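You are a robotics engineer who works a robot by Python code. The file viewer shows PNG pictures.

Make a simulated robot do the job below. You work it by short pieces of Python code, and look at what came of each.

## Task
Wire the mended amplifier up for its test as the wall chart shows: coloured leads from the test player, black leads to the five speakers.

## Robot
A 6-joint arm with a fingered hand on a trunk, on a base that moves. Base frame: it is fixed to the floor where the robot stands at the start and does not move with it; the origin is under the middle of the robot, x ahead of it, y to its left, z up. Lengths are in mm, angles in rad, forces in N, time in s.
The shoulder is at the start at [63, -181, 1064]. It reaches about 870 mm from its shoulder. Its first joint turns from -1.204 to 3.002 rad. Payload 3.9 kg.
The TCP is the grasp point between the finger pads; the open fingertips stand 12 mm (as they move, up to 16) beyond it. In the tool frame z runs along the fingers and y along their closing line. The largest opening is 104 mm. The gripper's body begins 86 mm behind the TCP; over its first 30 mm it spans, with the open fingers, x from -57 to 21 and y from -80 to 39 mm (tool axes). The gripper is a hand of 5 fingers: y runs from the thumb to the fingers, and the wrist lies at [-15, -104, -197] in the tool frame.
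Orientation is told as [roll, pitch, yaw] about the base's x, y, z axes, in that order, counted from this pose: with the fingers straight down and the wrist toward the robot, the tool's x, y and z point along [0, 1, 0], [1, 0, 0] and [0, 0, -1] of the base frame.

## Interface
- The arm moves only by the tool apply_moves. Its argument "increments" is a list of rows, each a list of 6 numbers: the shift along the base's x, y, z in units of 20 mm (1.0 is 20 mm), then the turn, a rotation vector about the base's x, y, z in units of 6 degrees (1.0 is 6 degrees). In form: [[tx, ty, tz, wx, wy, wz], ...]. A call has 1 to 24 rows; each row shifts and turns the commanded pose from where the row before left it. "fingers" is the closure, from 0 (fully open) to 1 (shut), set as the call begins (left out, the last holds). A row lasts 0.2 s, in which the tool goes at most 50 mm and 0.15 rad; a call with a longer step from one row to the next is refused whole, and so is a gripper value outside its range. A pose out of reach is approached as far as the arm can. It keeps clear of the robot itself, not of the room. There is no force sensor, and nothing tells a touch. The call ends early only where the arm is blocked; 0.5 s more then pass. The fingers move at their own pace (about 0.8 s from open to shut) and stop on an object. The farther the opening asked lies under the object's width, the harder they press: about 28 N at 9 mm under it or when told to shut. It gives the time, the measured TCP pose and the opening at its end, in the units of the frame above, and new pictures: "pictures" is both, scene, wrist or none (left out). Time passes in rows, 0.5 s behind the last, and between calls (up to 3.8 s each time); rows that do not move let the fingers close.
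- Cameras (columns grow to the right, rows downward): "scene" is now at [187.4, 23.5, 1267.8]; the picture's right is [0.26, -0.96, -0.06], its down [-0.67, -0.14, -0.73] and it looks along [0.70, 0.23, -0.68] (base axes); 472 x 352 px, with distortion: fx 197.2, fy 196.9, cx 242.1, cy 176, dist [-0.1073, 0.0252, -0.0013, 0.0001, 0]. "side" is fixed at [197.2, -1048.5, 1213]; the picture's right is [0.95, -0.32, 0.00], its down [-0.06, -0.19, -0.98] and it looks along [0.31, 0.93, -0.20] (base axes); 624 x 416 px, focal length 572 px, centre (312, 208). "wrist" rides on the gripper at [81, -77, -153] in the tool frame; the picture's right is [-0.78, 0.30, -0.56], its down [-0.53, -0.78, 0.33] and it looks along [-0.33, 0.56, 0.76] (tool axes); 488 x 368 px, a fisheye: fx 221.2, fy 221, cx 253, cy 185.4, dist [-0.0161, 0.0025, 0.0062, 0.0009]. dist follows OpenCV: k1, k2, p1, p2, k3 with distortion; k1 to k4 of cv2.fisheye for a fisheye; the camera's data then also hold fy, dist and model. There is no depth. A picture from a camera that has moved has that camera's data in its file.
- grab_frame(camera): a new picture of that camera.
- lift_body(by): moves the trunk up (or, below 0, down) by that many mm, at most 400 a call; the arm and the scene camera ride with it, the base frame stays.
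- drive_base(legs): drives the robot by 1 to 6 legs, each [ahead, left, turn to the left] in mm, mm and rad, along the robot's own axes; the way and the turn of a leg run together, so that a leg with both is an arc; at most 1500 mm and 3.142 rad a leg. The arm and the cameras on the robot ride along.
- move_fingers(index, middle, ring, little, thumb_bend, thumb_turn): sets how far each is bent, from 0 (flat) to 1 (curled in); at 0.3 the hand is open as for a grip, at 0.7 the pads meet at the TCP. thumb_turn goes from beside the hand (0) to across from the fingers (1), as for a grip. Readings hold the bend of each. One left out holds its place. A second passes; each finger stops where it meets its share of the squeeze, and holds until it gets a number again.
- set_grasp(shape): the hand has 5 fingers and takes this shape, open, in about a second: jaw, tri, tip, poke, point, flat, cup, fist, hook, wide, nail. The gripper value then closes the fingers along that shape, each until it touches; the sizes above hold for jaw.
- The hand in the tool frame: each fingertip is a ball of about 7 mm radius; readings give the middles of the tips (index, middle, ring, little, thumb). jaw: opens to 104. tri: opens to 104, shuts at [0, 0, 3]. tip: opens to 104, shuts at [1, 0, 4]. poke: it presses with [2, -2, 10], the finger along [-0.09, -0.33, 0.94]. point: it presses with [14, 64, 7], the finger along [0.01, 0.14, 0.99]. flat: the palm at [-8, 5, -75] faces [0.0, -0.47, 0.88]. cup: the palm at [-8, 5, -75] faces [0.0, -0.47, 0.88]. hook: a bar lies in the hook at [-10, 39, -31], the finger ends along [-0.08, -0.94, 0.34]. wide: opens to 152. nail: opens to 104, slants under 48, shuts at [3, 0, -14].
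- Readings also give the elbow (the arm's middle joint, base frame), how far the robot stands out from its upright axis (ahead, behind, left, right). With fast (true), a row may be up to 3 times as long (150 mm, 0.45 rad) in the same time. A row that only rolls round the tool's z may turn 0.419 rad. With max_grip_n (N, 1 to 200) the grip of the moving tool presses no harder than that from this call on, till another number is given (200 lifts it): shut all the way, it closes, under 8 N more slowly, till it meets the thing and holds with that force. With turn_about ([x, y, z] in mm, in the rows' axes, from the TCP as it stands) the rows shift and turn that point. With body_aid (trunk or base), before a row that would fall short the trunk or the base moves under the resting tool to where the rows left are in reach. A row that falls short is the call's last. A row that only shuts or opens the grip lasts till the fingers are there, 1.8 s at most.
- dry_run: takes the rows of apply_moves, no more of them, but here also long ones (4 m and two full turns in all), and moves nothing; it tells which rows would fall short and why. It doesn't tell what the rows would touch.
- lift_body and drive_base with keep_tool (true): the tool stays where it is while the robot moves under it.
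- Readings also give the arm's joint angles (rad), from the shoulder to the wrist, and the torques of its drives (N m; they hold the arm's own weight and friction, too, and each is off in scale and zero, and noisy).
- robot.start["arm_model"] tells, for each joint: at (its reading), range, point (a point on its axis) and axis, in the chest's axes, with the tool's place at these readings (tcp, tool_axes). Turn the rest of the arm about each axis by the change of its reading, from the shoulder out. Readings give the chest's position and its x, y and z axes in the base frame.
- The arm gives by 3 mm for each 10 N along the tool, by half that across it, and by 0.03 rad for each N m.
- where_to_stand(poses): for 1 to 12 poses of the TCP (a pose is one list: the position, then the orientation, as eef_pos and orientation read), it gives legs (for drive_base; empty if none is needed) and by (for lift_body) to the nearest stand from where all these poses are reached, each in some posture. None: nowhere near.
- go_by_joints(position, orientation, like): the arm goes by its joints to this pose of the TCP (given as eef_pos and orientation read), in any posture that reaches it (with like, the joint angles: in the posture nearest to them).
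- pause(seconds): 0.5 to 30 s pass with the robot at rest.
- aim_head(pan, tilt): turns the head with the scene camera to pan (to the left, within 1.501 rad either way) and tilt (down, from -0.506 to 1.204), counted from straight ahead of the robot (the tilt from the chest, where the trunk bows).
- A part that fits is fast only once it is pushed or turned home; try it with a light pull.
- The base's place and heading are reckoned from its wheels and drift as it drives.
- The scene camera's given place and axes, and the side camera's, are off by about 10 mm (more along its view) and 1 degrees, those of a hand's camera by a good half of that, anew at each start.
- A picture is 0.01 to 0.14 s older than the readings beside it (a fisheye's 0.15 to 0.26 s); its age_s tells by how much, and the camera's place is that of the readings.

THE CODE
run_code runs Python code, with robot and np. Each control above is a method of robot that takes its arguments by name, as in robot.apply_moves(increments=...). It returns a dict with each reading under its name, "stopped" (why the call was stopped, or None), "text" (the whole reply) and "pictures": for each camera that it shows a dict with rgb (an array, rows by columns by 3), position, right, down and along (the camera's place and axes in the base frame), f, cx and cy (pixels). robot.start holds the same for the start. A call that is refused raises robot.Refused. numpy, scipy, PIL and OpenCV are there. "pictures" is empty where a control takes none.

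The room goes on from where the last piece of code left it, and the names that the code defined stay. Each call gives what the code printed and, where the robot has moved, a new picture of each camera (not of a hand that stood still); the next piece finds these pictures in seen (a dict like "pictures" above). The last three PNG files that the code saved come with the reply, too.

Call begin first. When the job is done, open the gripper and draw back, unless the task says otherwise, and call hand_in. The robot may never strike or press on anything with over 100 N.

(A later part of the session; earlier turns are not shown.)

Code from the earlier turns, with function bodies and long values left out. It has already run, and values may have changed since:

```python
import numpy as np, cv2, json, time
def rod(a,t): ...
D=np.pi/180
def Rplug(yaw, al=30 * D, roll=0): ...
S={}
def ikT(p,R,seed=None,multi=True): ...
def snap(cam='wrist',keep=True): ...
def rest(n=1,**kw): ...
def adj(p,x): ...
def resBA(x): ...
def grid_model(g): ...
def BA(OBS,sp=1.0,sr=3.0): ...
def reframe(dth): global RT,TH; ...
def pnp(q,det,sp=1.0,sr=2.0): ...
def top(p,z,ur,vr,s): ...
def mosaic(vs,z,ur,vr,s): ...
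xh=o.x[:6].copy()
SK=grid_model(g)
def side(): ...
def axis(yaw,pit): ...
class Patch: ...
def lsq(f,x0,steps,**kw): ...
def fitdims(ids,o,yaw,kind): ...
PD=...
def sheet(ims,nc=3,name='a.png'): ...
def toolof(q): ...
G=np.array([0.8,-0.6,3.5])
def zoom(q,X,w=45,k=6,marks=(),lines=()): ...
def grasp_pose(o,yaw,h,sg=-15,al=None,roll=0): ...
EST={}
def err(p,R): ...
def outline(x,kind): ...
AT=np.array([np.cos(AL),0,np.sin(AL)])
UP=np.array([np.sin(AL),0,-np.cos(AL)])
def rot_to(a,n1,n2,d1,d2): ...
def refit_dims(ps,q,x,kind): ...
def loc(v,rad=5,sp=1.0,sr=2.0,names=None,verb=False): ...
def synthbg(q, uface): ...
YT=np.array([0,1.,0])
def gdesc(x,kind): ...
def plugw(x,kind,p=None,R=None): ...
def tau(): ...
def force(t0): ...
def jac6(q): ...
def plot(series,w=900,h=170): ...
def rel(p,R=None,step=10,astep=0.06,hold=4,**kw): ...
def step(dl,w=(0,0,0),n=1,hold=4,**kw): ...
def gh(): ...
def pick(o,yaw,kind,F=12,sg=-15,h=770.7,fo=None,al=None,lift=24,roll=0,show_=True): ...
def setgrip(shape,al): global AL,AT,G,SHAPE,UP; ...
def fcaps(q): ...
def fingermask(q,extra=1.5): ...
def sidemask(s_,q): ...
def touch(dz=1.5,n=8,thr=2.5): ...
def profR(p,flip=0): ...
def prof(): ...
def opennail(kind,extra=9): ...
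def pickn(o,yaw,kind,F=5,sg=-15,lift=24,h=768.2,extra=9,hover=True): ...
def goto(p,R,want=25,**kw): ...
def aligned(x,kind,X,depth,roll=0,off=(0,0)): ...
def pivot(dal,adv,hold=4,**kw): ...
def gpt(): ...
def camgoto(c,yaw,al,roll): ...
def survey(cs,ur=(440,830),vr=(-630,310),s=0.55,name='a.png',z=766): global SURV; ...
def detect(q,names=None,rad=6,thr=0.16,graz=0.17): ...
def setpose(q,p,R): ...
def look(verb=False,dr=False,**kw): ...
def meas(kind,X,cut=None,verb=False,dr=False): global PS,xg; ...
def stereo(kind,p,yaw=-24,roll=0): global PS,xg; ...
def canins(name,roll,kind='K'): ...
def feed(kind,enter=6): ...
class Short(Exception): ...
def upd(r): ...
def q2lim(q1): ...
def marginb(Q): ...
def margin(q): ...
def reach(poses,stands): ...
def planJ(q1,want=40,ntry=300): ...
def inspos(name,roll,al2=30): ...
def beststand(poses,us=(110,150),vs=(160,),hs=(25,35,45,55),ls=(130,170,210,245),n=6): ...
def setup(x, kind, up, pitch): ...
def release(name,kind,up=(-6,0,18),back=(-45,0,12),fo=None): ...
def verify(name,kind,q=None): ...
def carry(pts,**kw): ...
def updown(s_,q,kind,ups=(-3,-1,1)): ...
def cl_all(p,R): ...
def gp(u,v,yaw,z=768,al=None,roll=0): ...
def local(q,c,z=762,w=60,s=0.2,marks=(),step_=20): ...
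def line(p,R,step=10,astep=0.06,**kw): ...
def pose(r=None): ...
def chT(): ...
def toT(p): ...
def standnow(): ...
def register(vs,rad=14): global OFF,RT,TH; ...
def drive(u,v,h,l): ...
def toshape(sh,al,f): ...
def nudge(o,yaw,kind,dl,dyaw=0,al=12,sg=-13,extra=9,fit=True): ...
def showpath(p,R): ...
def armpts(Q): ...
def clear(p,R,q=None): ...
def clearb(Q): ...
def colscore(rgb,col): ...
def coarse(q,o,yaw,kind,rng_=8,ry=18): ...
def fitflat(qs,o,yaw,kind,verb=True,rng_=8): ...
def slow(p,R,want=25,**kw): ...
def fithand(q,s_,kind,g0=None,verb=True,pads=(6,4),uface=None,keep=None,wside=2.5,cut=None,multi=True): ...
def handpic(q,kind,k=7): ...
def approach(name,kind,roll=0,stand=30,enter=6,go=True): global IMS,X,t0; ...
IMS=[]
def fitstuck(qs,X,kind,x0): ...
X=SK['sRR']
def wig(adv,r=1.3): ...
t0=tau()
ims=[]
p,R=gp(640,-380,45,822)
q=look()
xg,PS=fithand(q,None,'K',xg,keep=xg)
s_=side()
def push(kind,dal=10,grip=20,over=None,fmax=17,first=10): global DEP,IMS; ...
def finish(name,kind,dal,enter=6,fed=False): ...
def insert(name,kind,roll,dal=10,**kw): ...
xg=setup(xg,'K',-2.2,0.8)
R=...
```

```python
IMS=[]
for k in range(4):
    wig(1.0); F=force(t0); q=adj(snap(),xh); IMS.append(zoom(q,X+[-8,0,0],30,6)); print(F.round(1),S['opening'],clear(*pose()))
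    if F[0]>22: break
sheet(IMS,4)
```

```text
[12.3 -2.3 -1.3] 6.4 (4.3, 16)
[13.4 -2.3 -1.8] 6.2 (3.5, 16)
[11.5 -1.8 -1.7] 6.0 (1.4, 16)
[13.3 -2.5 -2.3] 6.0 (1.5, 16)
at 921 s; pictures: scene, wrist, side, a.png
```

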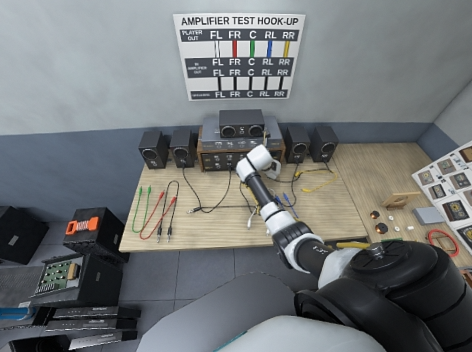

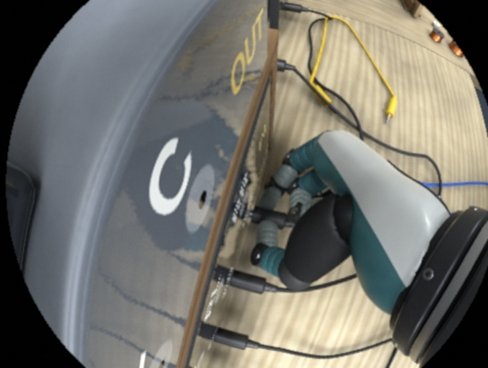

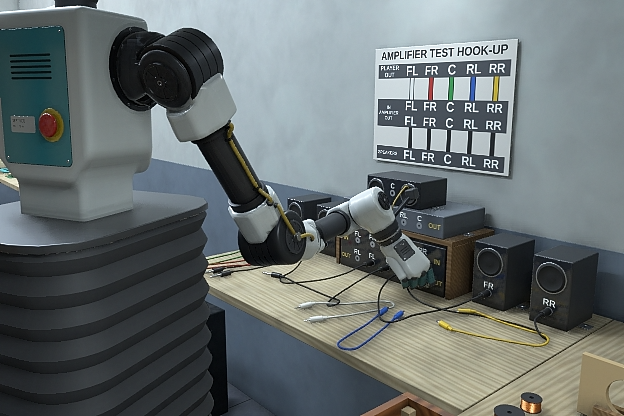

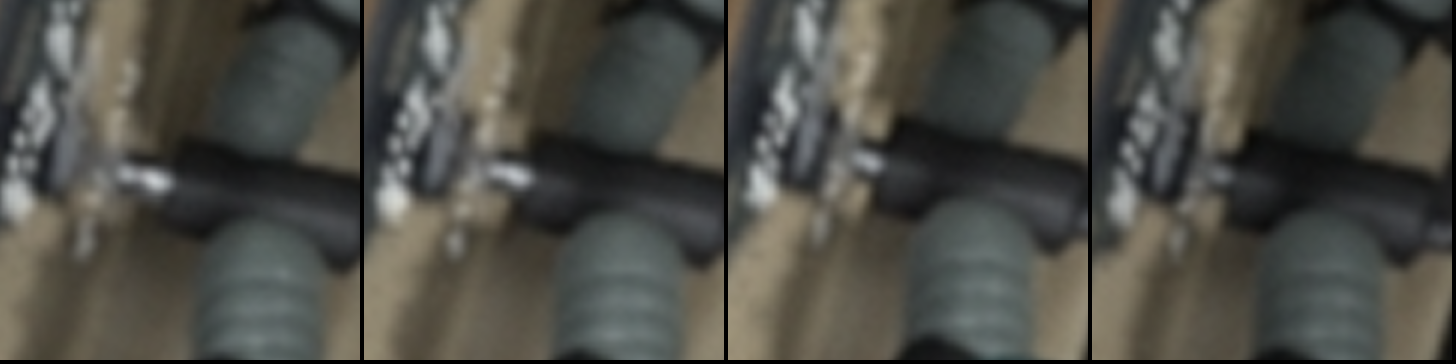

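```python
IMS=[]
for k in range(4):
    wig(1.0); F=force(t0); q=adj(snap(),xh); IMS.append(zoom(q,X+[-8,0,0],30,6)); print(F.round(1),S['opening'],cl_all(*pose())[[0,15,16]])
    if F[0]>17: break
sheet(IMS,4)
```

```text
[13.2 -2.5 -3.5] 6.0 [ 4. 12.  0.]
[12.3 -1.9 -3.1] 6.0 [ 3. 10. -2.]
[13.3 -2.1 -3.3] 6.0 [ 2. 10. -2.]
[16.9 -1.7 -2.5] 6.2 [ 1. 10. -2.]
at 927 s; pictures: scene, wrist, side, a.png
```

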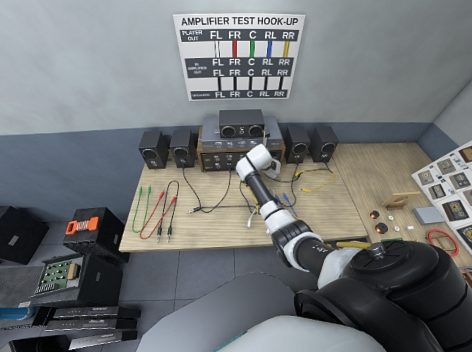

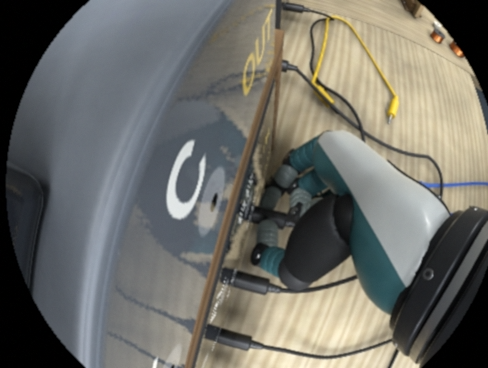

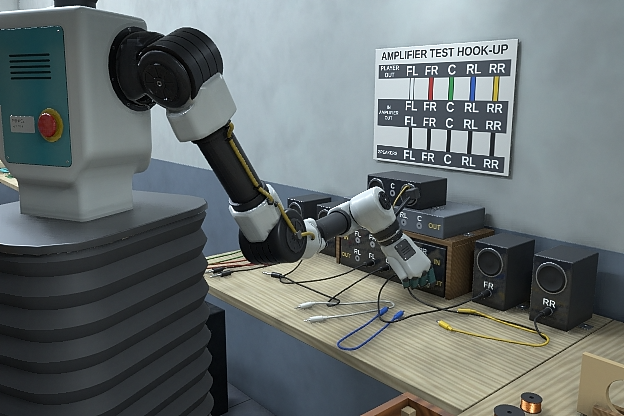

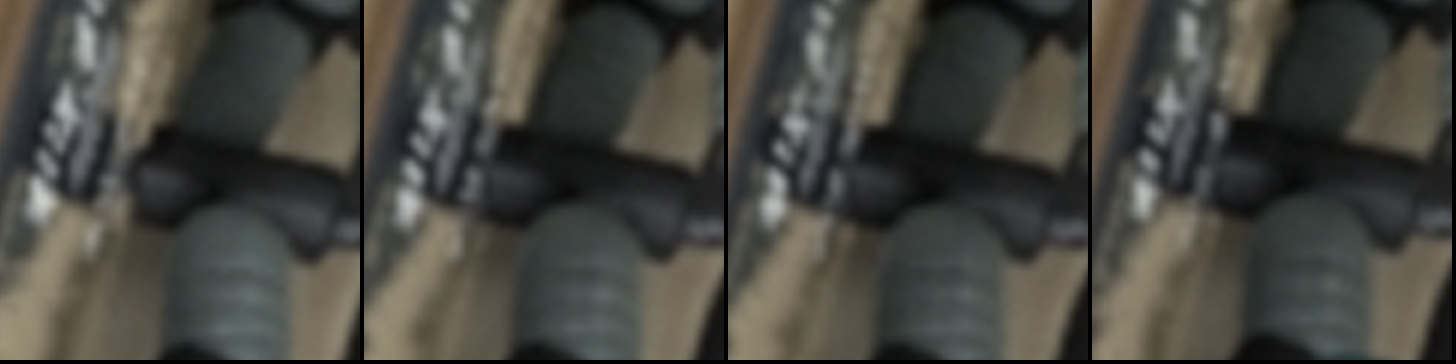

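```python
release('outRR','K')
```

```text
pull [-2.1 -0.2 -1.9]
outRR gap by rear edge 1.25 rings 1
at 936 s; pictures: scene, wrist, side, b.png
```

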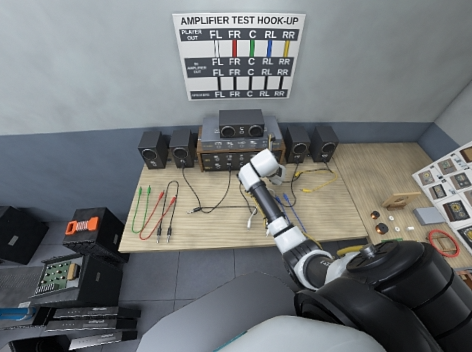

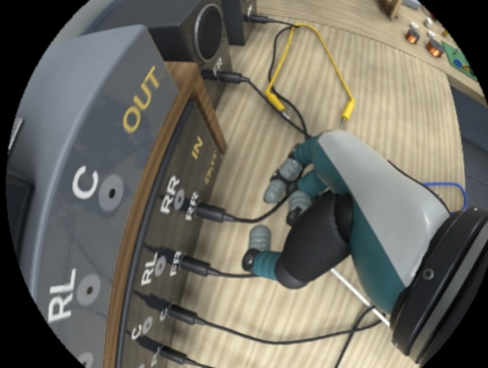

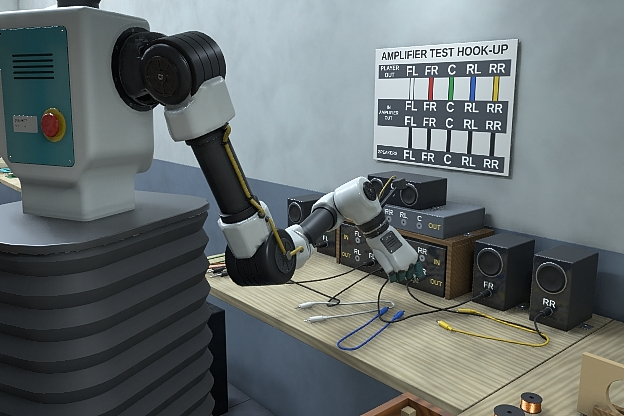

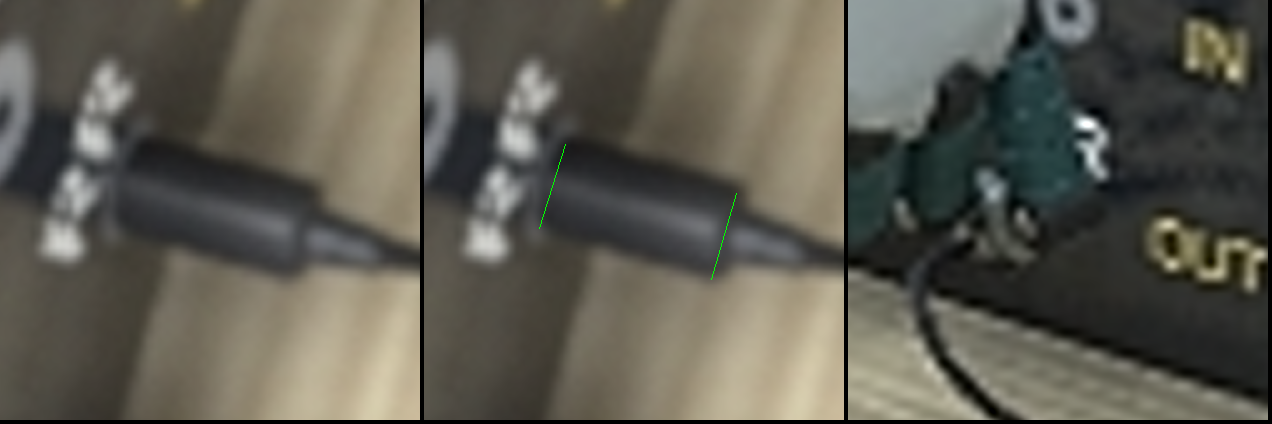

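```python
step([-30,0,30],n=3)
survey([([660,-370,960],30,-5,10),([640,-330,970],50,-5,10),([640,-200,970],50,-5,10)],ur=(440,850),vr=(-630,-130),s=0.42)
print(len(SURV))
```

```text
3
at 946 s; pictures: scene, wrist, side, a.png
```

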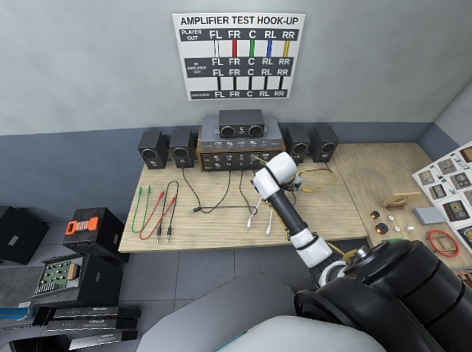

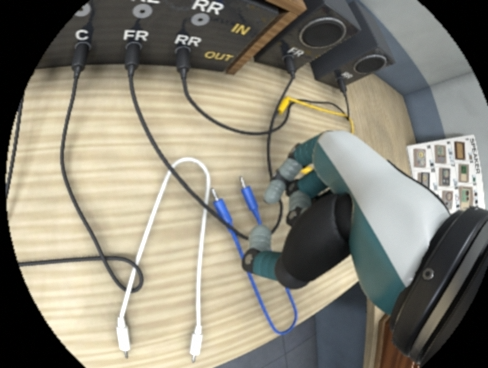

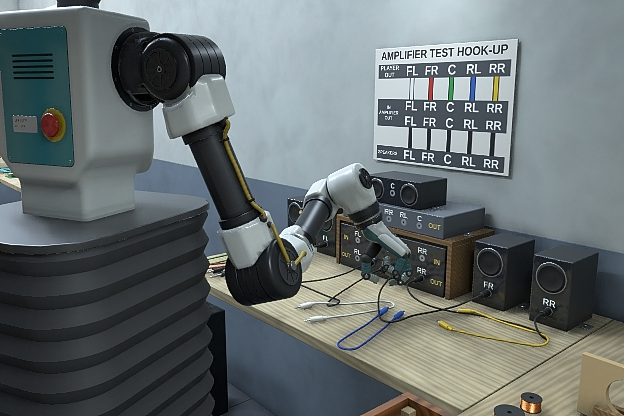

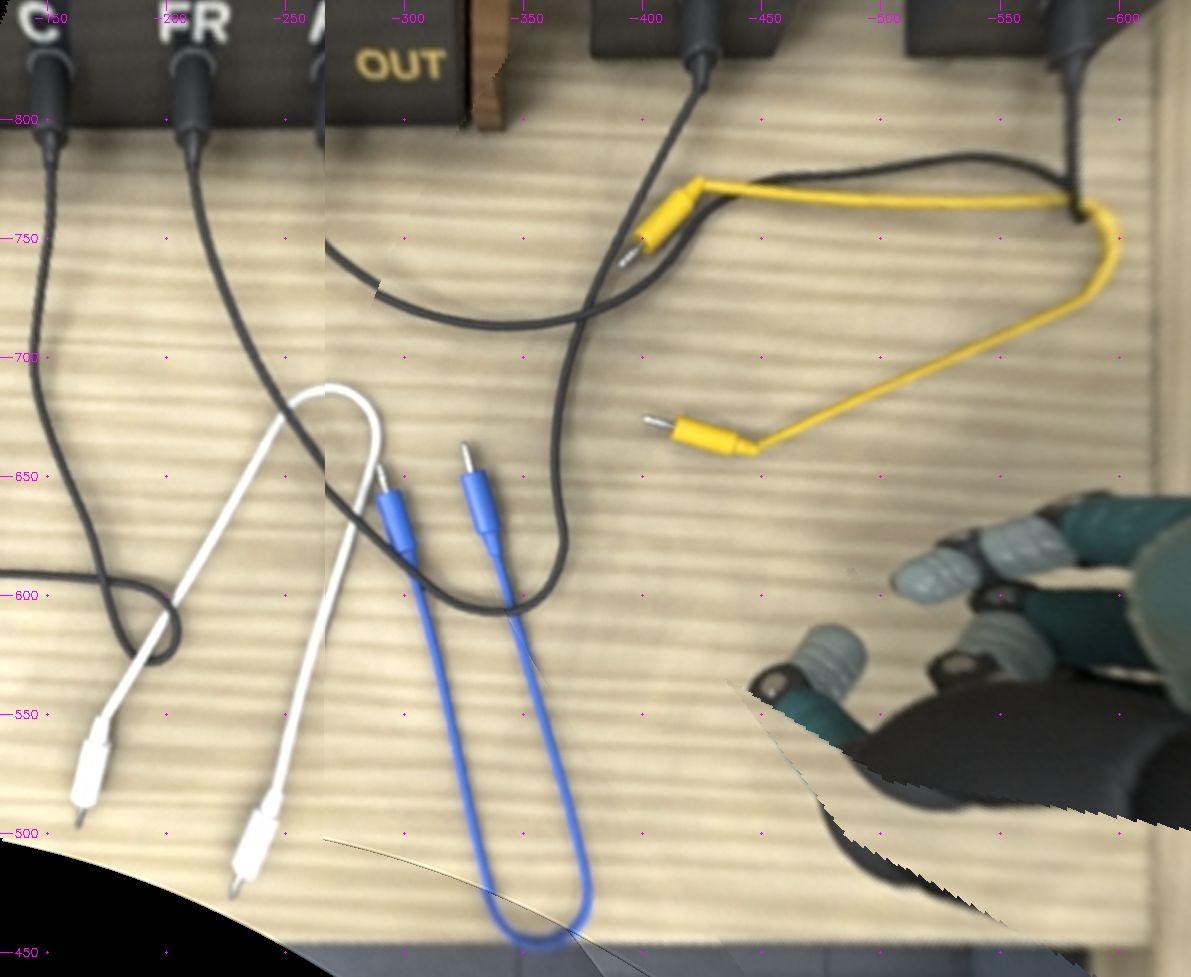

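```python
setgrip('nail',27); COL='yellow'
print(SURV[0]['position'])
x,ps=fitflat([SURV[0]],(670,-413),78*D,'C')
P=[gp(667,-430,78),gp(667,-430,78,795),gp(620,-380,90,805),gp(580,-320,100,810),gp(560,-250,110,815),gp(550,-190,115,815),gp(560,-250,60,815)]+inspos('inRR',0,33)+inspos('inRL',0,33)
print(reach(P,[standnow()])[0])
print(reach([gp(650,-480,y) for y in (-70,-50,-30,-10)]+[gp(600,-420,y) for y in (-70,-50,-30,-10)],[standnow()])[0])
for nm in ('inRR','inRL','inC','inFR','inFL','plC','plRL','plRR','plFL','plFR'):
  print(nm,[[cl_all(SK[nm]+[-17,0,3]-Rplug(0,al*D,r*D)@G,Rplug(0,al*D,r*D))[:5].min() for al in (24,27,30,33)] for r in (0,20)])
sheet([ps[0].pic(4)])
```

```text
[ 660.07 -369.36  959.78]
flat [ 670.7 -413.6  764.9] [73.7  0. ] rms 0.66 coarse 0.95 [0.7 0.4]
[[ 0.12  0.07 -0.05  0.04  0.36  0.41  0.19  0.25  0.3   0.33  0.15  0.22  0.25]]
[[-1.    0.18  0.35  0.54 -1.    0.05  0.23  0.35]]
inRR [[np.float64(-11.0), np.float64(-3.0), np.float64(6.0), np.float64(14.0)], [np.float64(-6.0), np.float64(1.0), np.float64(8.0), np.float64(16.0)]]
inRL [[np.float64(-11.0), np.float64(-3.0), np.float64(6.0), np.float64(14.0)], [np.float64(-6.0), np.float64(1.0), np.float64(8.0), np.float64(16.0)]]
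inC [[np.float64(-11.0), np.float64(-3.0), np.float64(6.0), np.float64(14.0)], [np.float64(-6.0), np.float64(1.0), np.float64(8.0), np.float64(16.0)]]
inFR [[np.float64(24.0), np.float64(27.0), np.float64(31.0), np.float64(34.0)], [np.float64(-6.0), np.float64(1.0), np.float64(8.0), np.float64(16.0)]]
inFL [[np.float64(24.0), np.float64(27.0), np.float64(31.0), np.float64(34.0)], [np.float64(24.0), np.float64(27.0), np.float64(31.0), np.float64(34.0)]]
plC [[np.float64(39.0), np.float64(42.0), np.float64(45.0), np.float64(48.0)], [np.float64(36.0), np.float64(38.0), np.float64(40.0), np.float64(42.0)]]
plRL [[np.float64(33.0), np.float64(36.0), np.float64(40.0), np.float64(43.0)], [np.float64(33.0), np.float64(36.0), np.float64(40.0), np.float64(42.0)]]
plRR [[np.float64(33.0), np.float64(36.0), np.float64(40.0), np.float64(43.0)], [np.float64(33.0), np.float64(36.0), np.float64(40.0), np.float64(42.0)]]
plFL [[np.float64(33.0), np.float64(36.0), np.float64(40.0), np.float64(43.0)], [np.float64(33.0), np.float64(36.0), np.float64(40.0), np.float64(42.0)]]
plFR [[np.float64(33.0), np.float64(36.0), np.float64(40.0), np.float64(43.0)], [np.float64(33.0), np.float64(36.0), np.float64(40.0), np.float64(42.0)]]
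at 946 s; pictures: a.png
```

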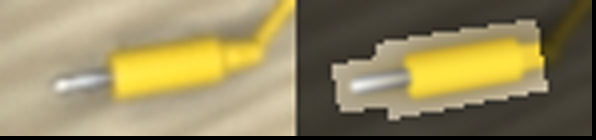

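```python
p,R=grasp_pose(x,x[3],800,-17); pa=showpath(p,R); slow(p,R)
xg=pickn(x[:2],x[3],'C',sg=-17,lift=20)
```

```text
[ 642. -315.  829.] yaw 57 pitch -28 (70.2, 16)
[ 678. -350.  818.] yaw 62 pitch -18 (53.9, 16)
[ 688. -381.  811.] yaw 68 pitch -9 (45.1, 16)
[ 672. -421.  802.] yaw 73 pitch -1 (36.8, 16)
[ 666. -430.  800.] yaw 74 pitch 0 (34.8, 16)
flat [ 670.8 -413.6  764.9] [74.5  0. ] rms 0.78 coarse 0.87 [0.1 0.9]
flat [ 670.7 -413.4  764.9] [74.3 -0. ] rms 0.9 coarse 0.89 [-0.   0.3]
at [ 0.25  0.25  0.31 -0.01 -0.16  0.29] 768.5 -3.7
shut 6.2 [4.7, 8.6, -14.0] [3.3, -13.0, -14.3] 768.0 [ 0.3   1.12 -3.44]
hand s=-15.7 y=0.0 up=-3.1 yaw=-11.9 pitch=-0.0 tip [28.8 -5.9 -3.1] rms 1.01
lifted 6.0 [4.7, 8.6, -14.0] [3.3, -13.0, -14.3]
hand s=-15.5 y=-0.7 up=-3.1 yaw=-11.8 pitch=-0.0 tip [28.5 -6.6 -3.1] rms 0.98
at 958 s; pictures: scene, wrist, side, a.png
```

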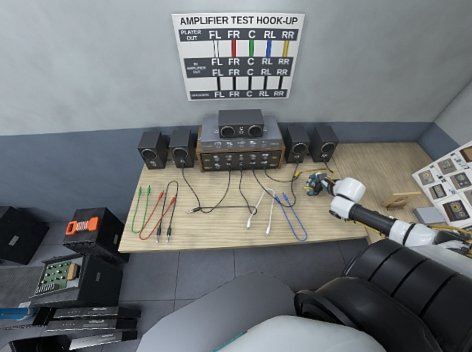

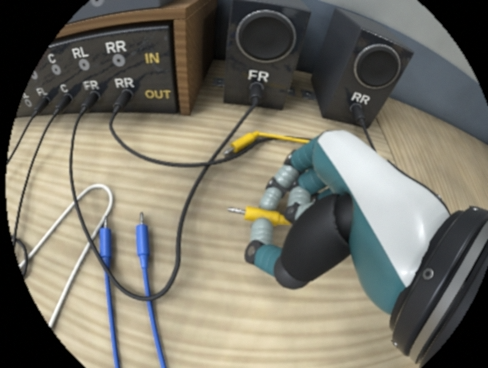

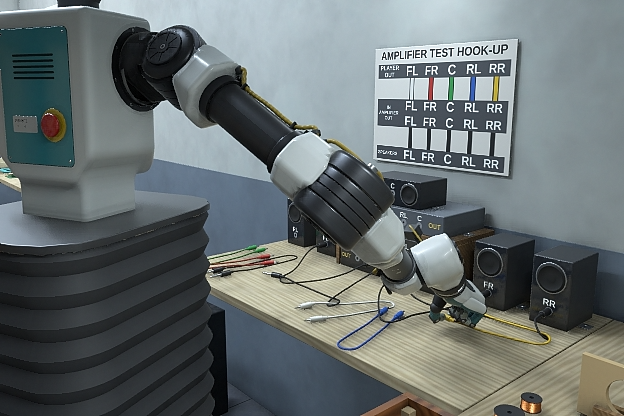

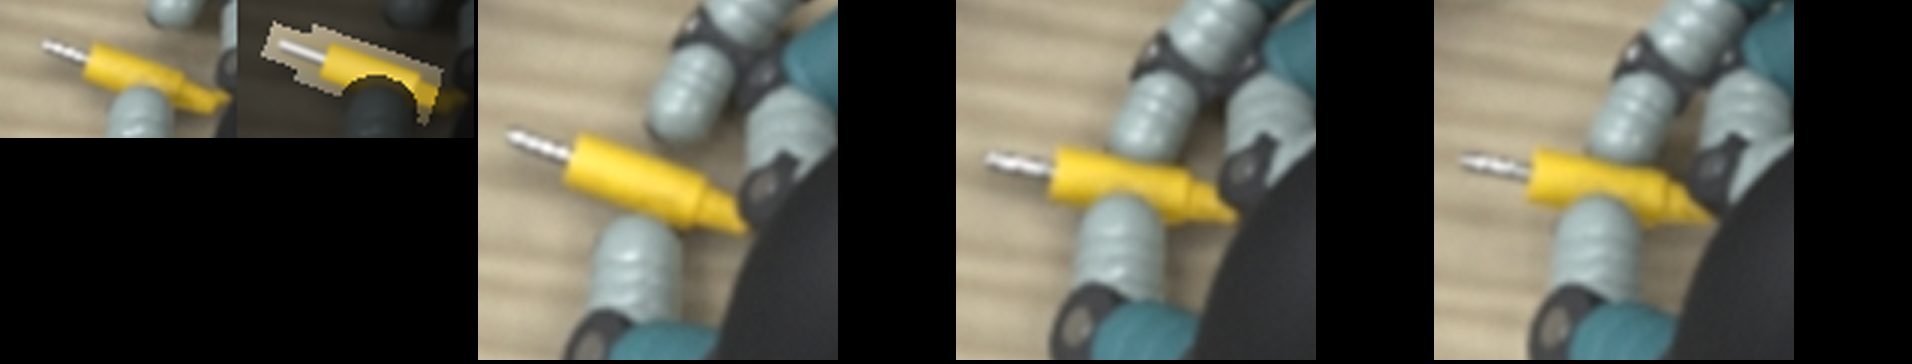

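```python
rest(4,fingers=1.0,max_grip_n=8)
IM2=[]
def chk(c=(760,-530,775),w=70):
    global xg,PS
    rest(3); q=look(); xg,PS=fithand(q,None,'C',xg,keep=xg); s_=side(); IM2.append(zoom(s_,np.array(c,float),w,4)); print(gpt().round(0),S['opening']); return q
for u,v,z,y in [(650,-400,805,60),(625,-360,810,55),(600,-320,812,55)]:
    carry([(u,v,z,y)]); q=chk()
sheet(IM2,3)
```

```text
hand s=-15.6 y=-0.9 up=-3.1 yaw=-9.2 pitch=0.0 tip [28.8 -5.5 -3.1] rms 1.03
[ 649. -400.  805.] 4.8
hand s=-15.6 y=-0.8 up=-3.1 yaw=-9.9 pitch=0.0 tip [28.8 -5.8 -3.1] rms 1.4
[ 623. -361.  811.] 4.7
hand s=-16.1 y=-1.0 up=-3.1 yaw=-11.2 pitch=0.0 tip [29.1 -6.8 -3.1] rms 1.47
[ 599. -320.  812.] 4.4
at 970 s; pictures: scene, wrist, side, a.png
```

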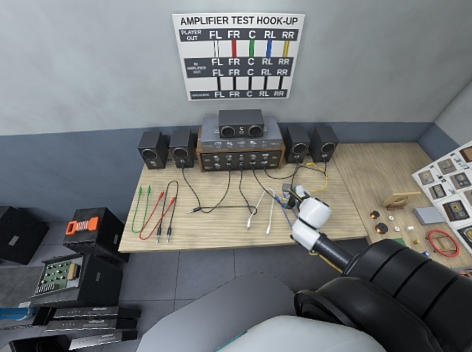

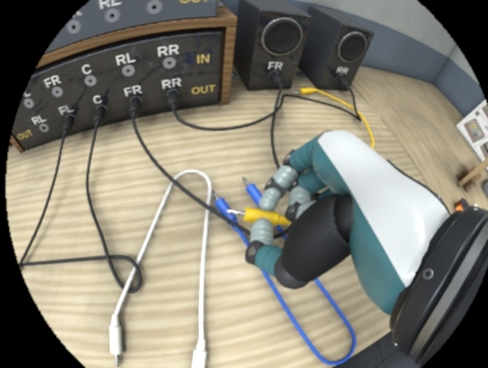

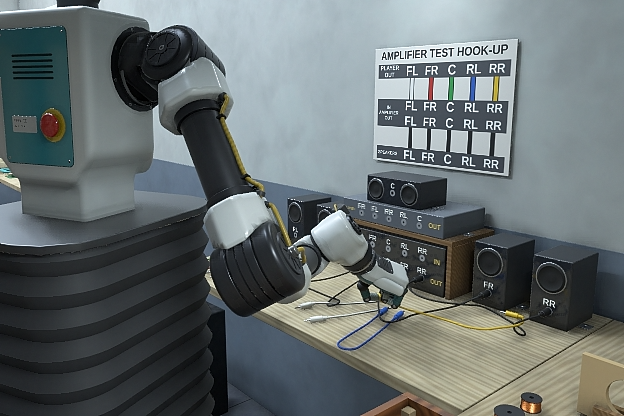

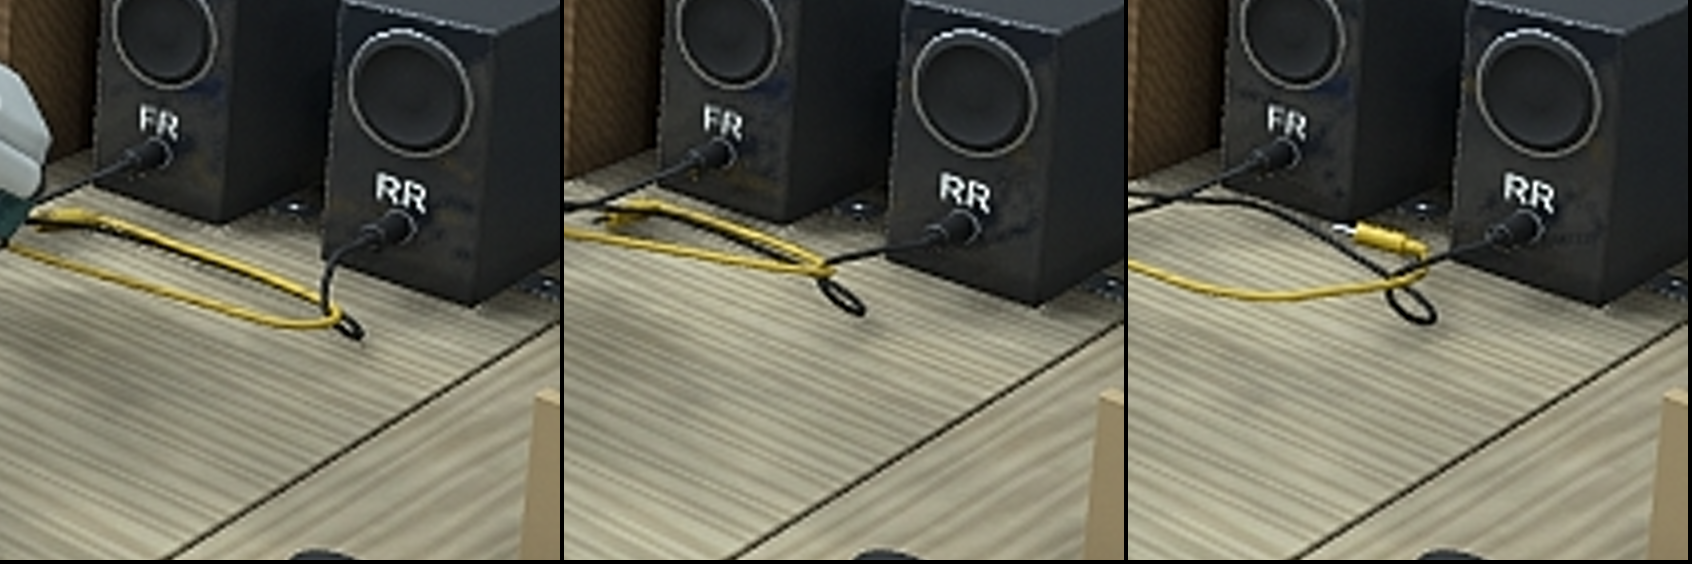

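```python
IM2=[]
for u,v,z,y in [(590,-300,810,58),(582,-280,810,62),(574,-260,810,66)]:
    p,R=gp(u,v,y,z); line(p,R,step=5); q=chk()
sheet(IM2,3)
```

```text
hand s=-15.9 y=-1.7 up=-3.1 yaw=-9.0 pitch=0.0 tip [28.9 -6.3 -3.1] rms 1.96
[ 589. -300.  812.] 4.3
hand s=-15.2 y=-1.2 up=-3.1 yaw=-10.0 pitch=0.0 tip [28.3 -6.2 -3.1] rms 1.64
[ 581. -279.  811.] 4.3
hand s=-15.6 y=-0.8 up=-3.1 yaw=-5.3 pitch=0.0 tip [29.1 -3.5 -3.1] rms 1.01
[ 573. -261.  810.] 5.7
at 978 s; pictures: scene, wrist, side, a.png
```

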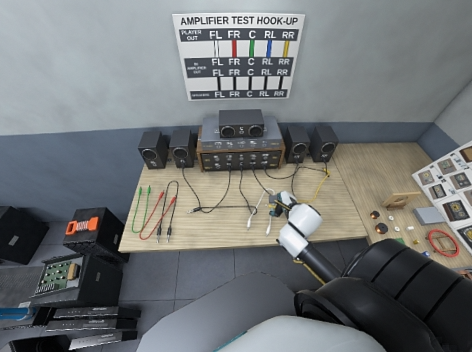

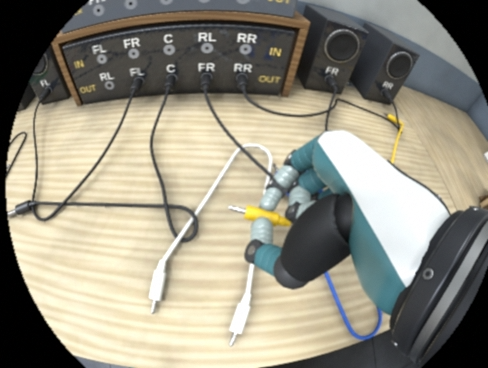

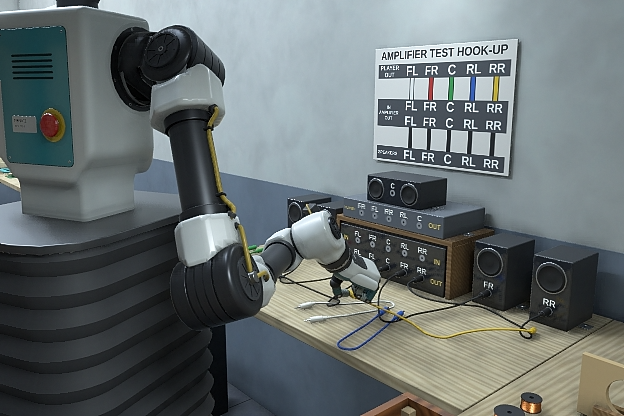

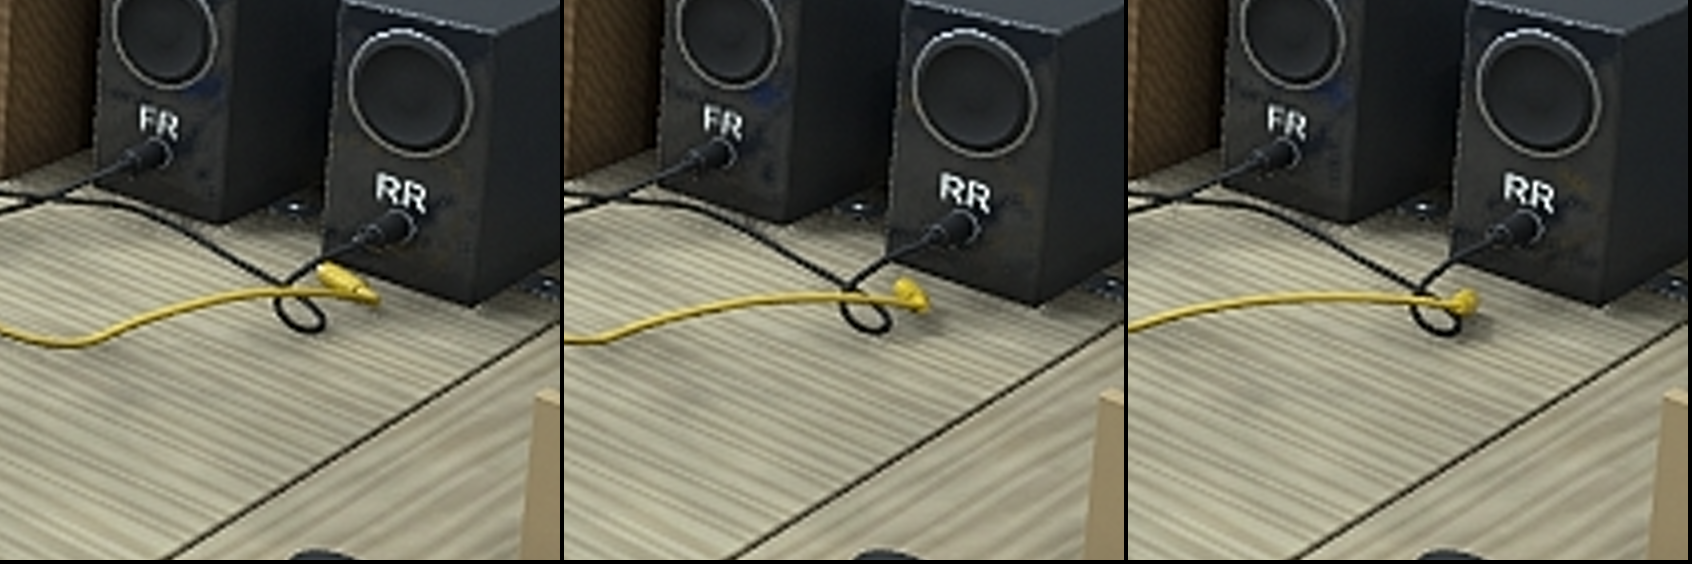

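```python
IM2=[]
for u,v,z,y in [(562,-235,820,72),(548,-205,825,80),(535,-170,830,85)]:
    p,R=gp(u,v,y,z); line(p,R,step=6); q=chk((720,-500,775))
sheet(IM2,3)
```

```text
hand s=-15.5 y=-0.7 up=-3.1 yaw=-5.2 pitch=0.0 tip [29.  -3.4 -3.1] rms 1.45
[ 561. -235.  821.] 5.7
hand s=-15.8 y=-0.6 up=-3.2 yaw=-8.2 pitch=0.0 tip [29.1 -4.8 -3.2] rms 2.23
[ 549. -206.  825.] 5.7
hand s=-15.4 y=-0.5 up=-3.2 yaw=-8.9 pitch=0.0 tip [28.7 -4.9 -3.2] rms 1.0
[ 534. -170.  830.] 5.1
at 989 s; pictures: scene, wrist, side, a.png
```

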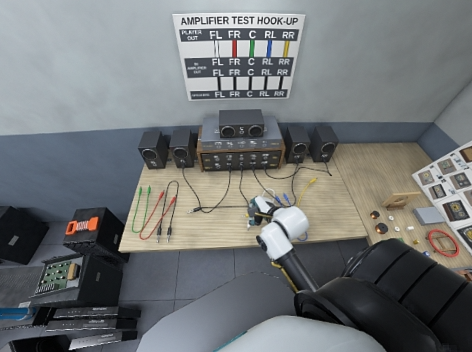

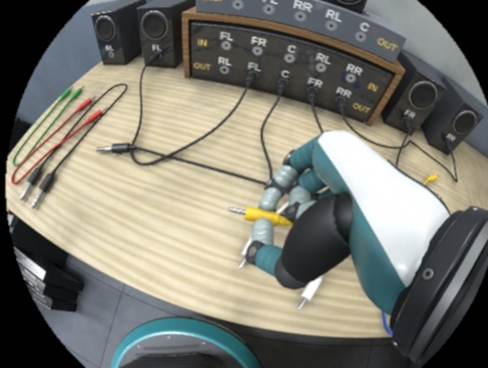

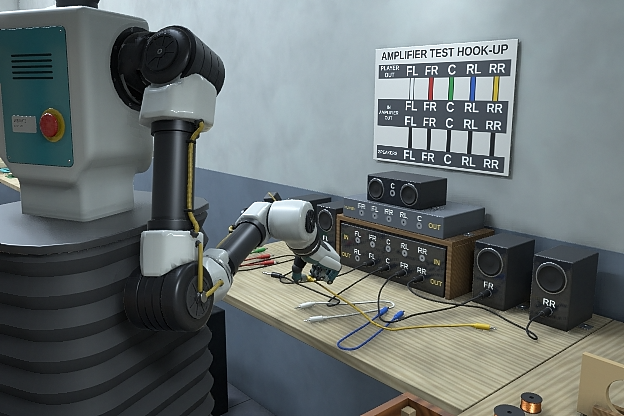

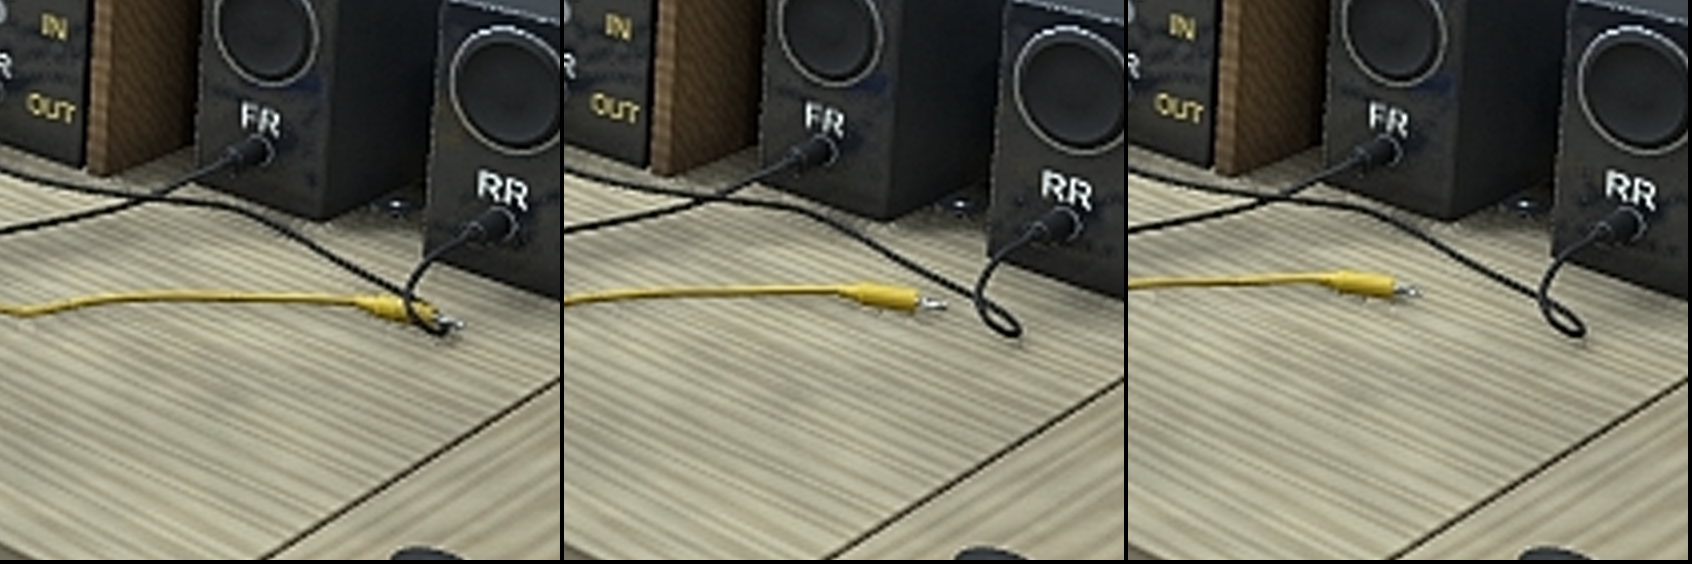

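```python
p,R=gp(524,-148,85,830); line(p,R,step=6)
carry([(570,-200,835,55),(640,-260,840,25),(680,-280,840,0)])
ims=stereo('C',[680,-290,840],yaw=-24)
print(S['opening'],S['fingertips'][0],S['fingertips'][4]); sheet(ims+[zoom(side(),gpt(),40,6)],3)
```

```text
Traceback (most recent call last):
  File "code134", line 2, in <module>
    p,R=gp(524,-148,85,830); line(p,R,step=6)
                             ~~~~^^^^^^^^^^^^
  File "code77", line 4, in line
    if not ck['ok'] or ck['clear'][0]<0 or ck['margin']<min(0.02,margin(qnow())-0.01): raise Short('line '+str(ck))
                                                                                       ^^^^^^^^^^^^^^^^^^^^^^^^^^^^
Short: line {'ok': True, 'clear': (64.6, 16), 'margin': -0.07, 'jump': 0.07, 'q': array([-0.37, -0.  ,  2.24,  0.02, -1.06,  0.68])}
at 989 s; pictures: none, as the robot has not moved
```

```python
carry([(580,-215,835,60),(640,-265,840,25),(680,-280,840,0)])
ims=stereo('C',[680,-290,840],yaw=-24)
print(S['opening'],S['fingertips'][0],S['fingertips'][4]); sheet(ims+[zoom(side(),gpt(),40,6)],3)
```

```text
hand s=-15.5 y=-1.4 up=-3.5 yaw=-5.6 pitch=2.9 tip [29.  -4.3 -2. ] rms 1.26
hand s=-15.6 y=-1.3 up=-3.8 yaw=-3.4 pitch=-1.4 tip [29.1 -3.  -4.5] rms 1.23
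4.9 [4.6, 7.1, -14.2] [2.8, -13.3, -15.0]
at 997 s; pictures: scene, wrist, side, a.png
```

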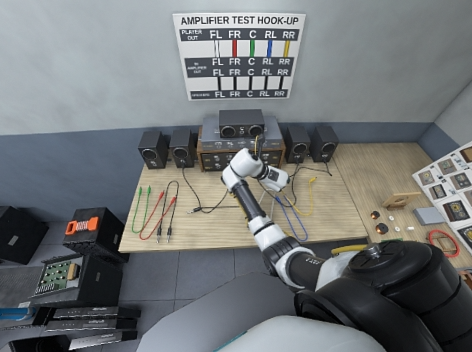

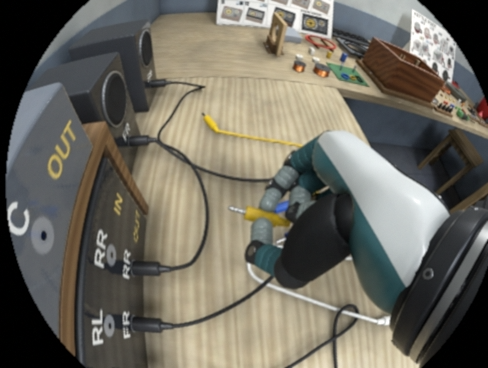

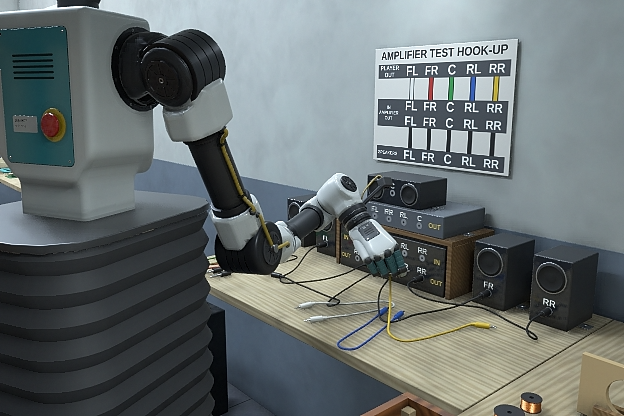

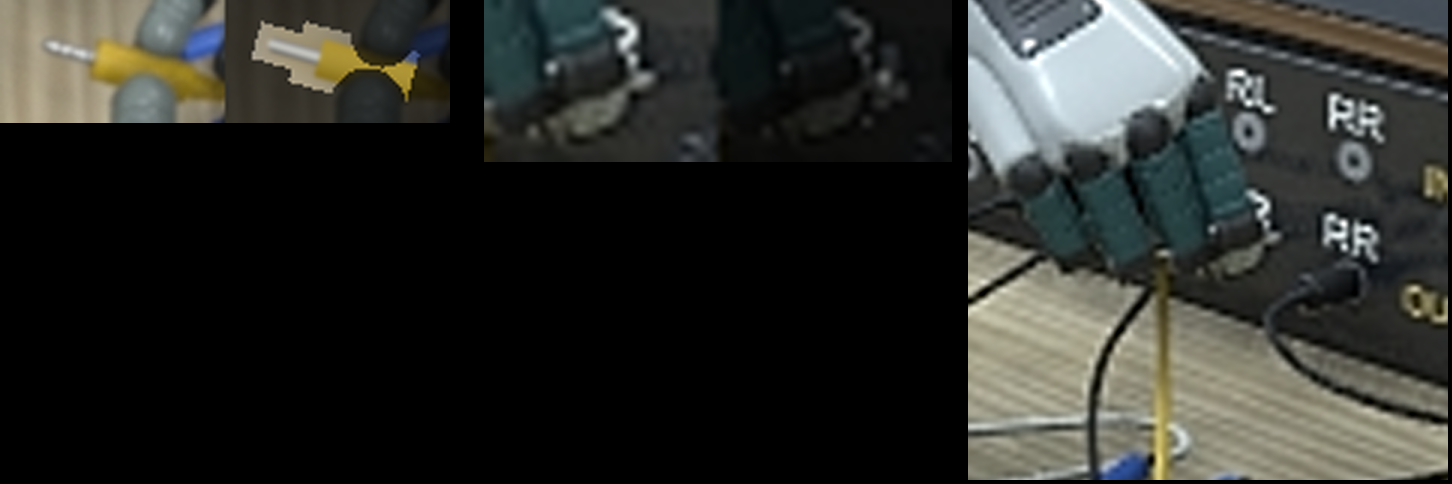

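```python
for u,v,z in [(680,-330,830),(700,-360,840),(660,-380,830)]:
  for roll in (0,-20,-35):
    out=[]
    for y in (-25,-35,-45,-55):
        p,R=gp(u,v,y,z,roll=roll); qq=ikT(p,R); out.append(None if qq is None else (round(margin(qq),2),clear(p,R,qq)[0]))
    print(u,v,z,roll,out)
```

```text
680 -330 830 0 [(0.17, 64.1), (0.08, 53.8), (0.01, 45.7), None]
680 -330 830 -20 [(0.15, 34.3), (0.06, 15.2), None, None]
680 -330 830 -35 [(0.13, 20.3), (0.05, -2.5), None, None]
700 -360 840 0 [(0.18, 55.5), (0.1, 48.5), (0.04, 24.9), None]
700 -360 840 -20 [(0.18, 19.4), (0.1, 3.7), (0.05, -2.1), None]
700 -360 840 -35 [(0.17, 1.5), (0.11, -22.5), None, None]
660 -380 830 0 [(0.15, 64.8), (0.06, 64.8), None, None]
660 -380 830 -20 [(0.15, 50.4), (0.05, 34.5), None, None]
660 -380 830 -35 [(0.14, 20.4), (0.04, 17.5), None, None]
at 997 s; pictures: none, as the robot has not moved
```

```python
xg=setup(xg,'C',-3.2,0)
ims=stereo('C',[700,-370,835],yaw=-38); s_=side(); q=EST['q']
print(S['opening']); sheet(ims+[zoom(s_,gpt(),30,8),updown(s_,q,'C',(-5,-3,-1))],4)
```

```text
hand s=-16.2 y=-1.1 up=-2.9 yaw=-6.8 pitch=1.9 tip [29.6 -4.6 -1.9] rms 1.78
hand s=-15.9 y=-0.5 up=-3.9 yaw=-5.8 pitch=-1.4 tip [29.3 -3.5 -4.6] rms 0.96
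4.9
at 999 s; pictures: scene, wrist, side, a.png
```

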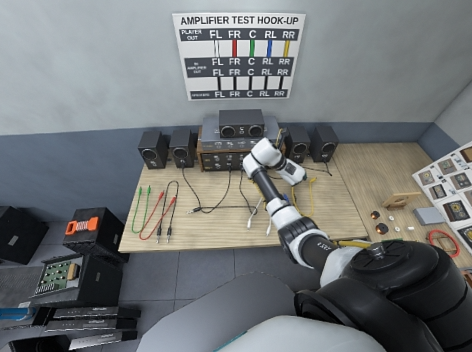

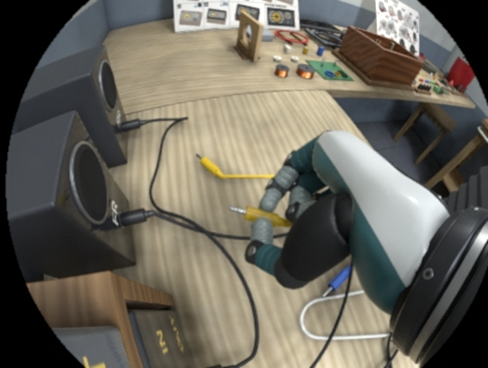

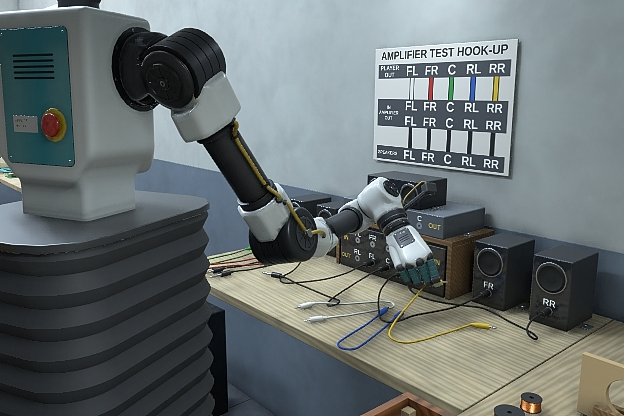

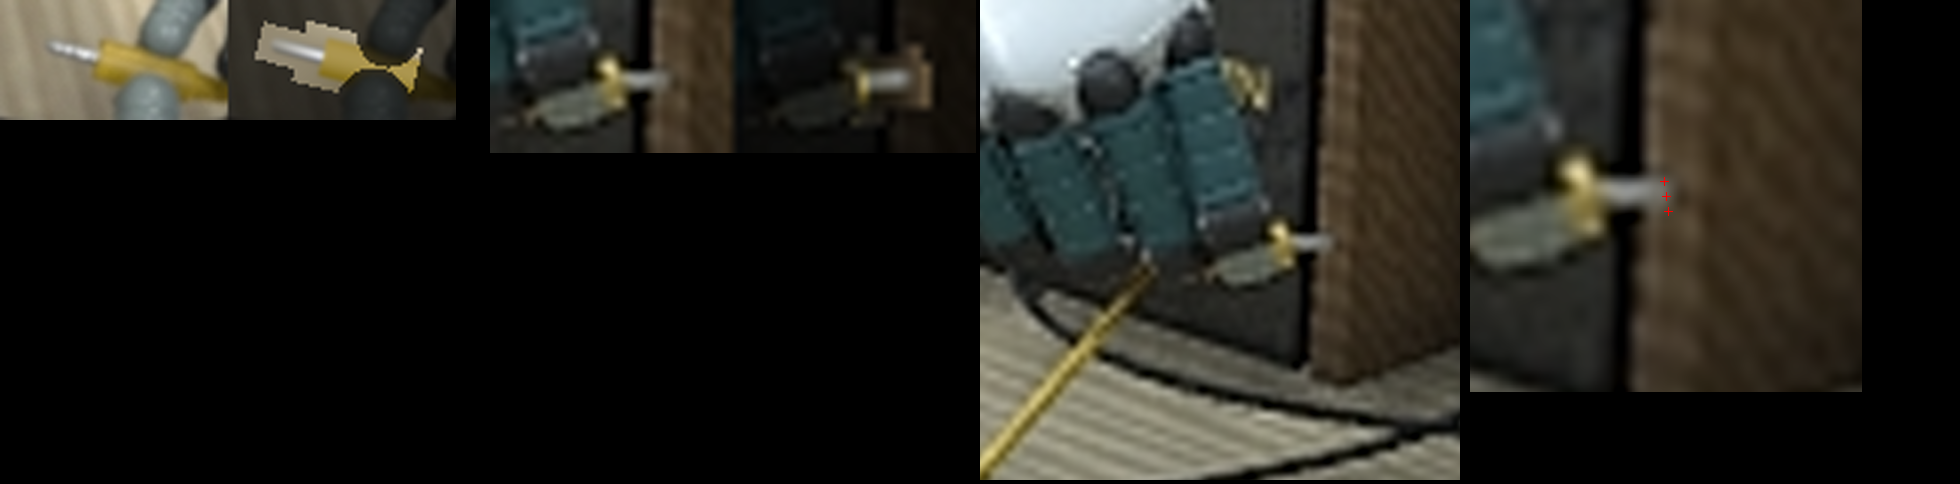

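```python
xg=setup(xg,'C',-3.1,2.0); print(gdesc(xg,'C'))
carry([(700,-310,845,-15)])
approach('inRR','C',roll=0,stand=40,go=False)
```

```text
s=-16.2 y=-1.0 up=-3.1 yaw=-6.8 pitch=2.0 tip [29.7 -4.5 -2.1]
hand s=-15.5 y=-2.1 up=-3.1 yaw=-3.8 pitch=2.0 tip [29.1 -4.  -2.1] rms 1.27
[-40.82  -0.61   1.98] [ 1.   -0.05 -0.  ] 3 True
[-34.29   0.52  -0.29] [ 1.   -0.01 -0.  ] 2 True
[-10.97  -1.29  -0.02] [ 1.   -0.06 -0.  ] 0 [0. 0. 0.]
[-4.21  0.62  0.01] [ 1.   -0.03 -0.  ] 0 [0. 0. 0.]
at 1008 s; pictures: scene, wrist, side, a.png
```

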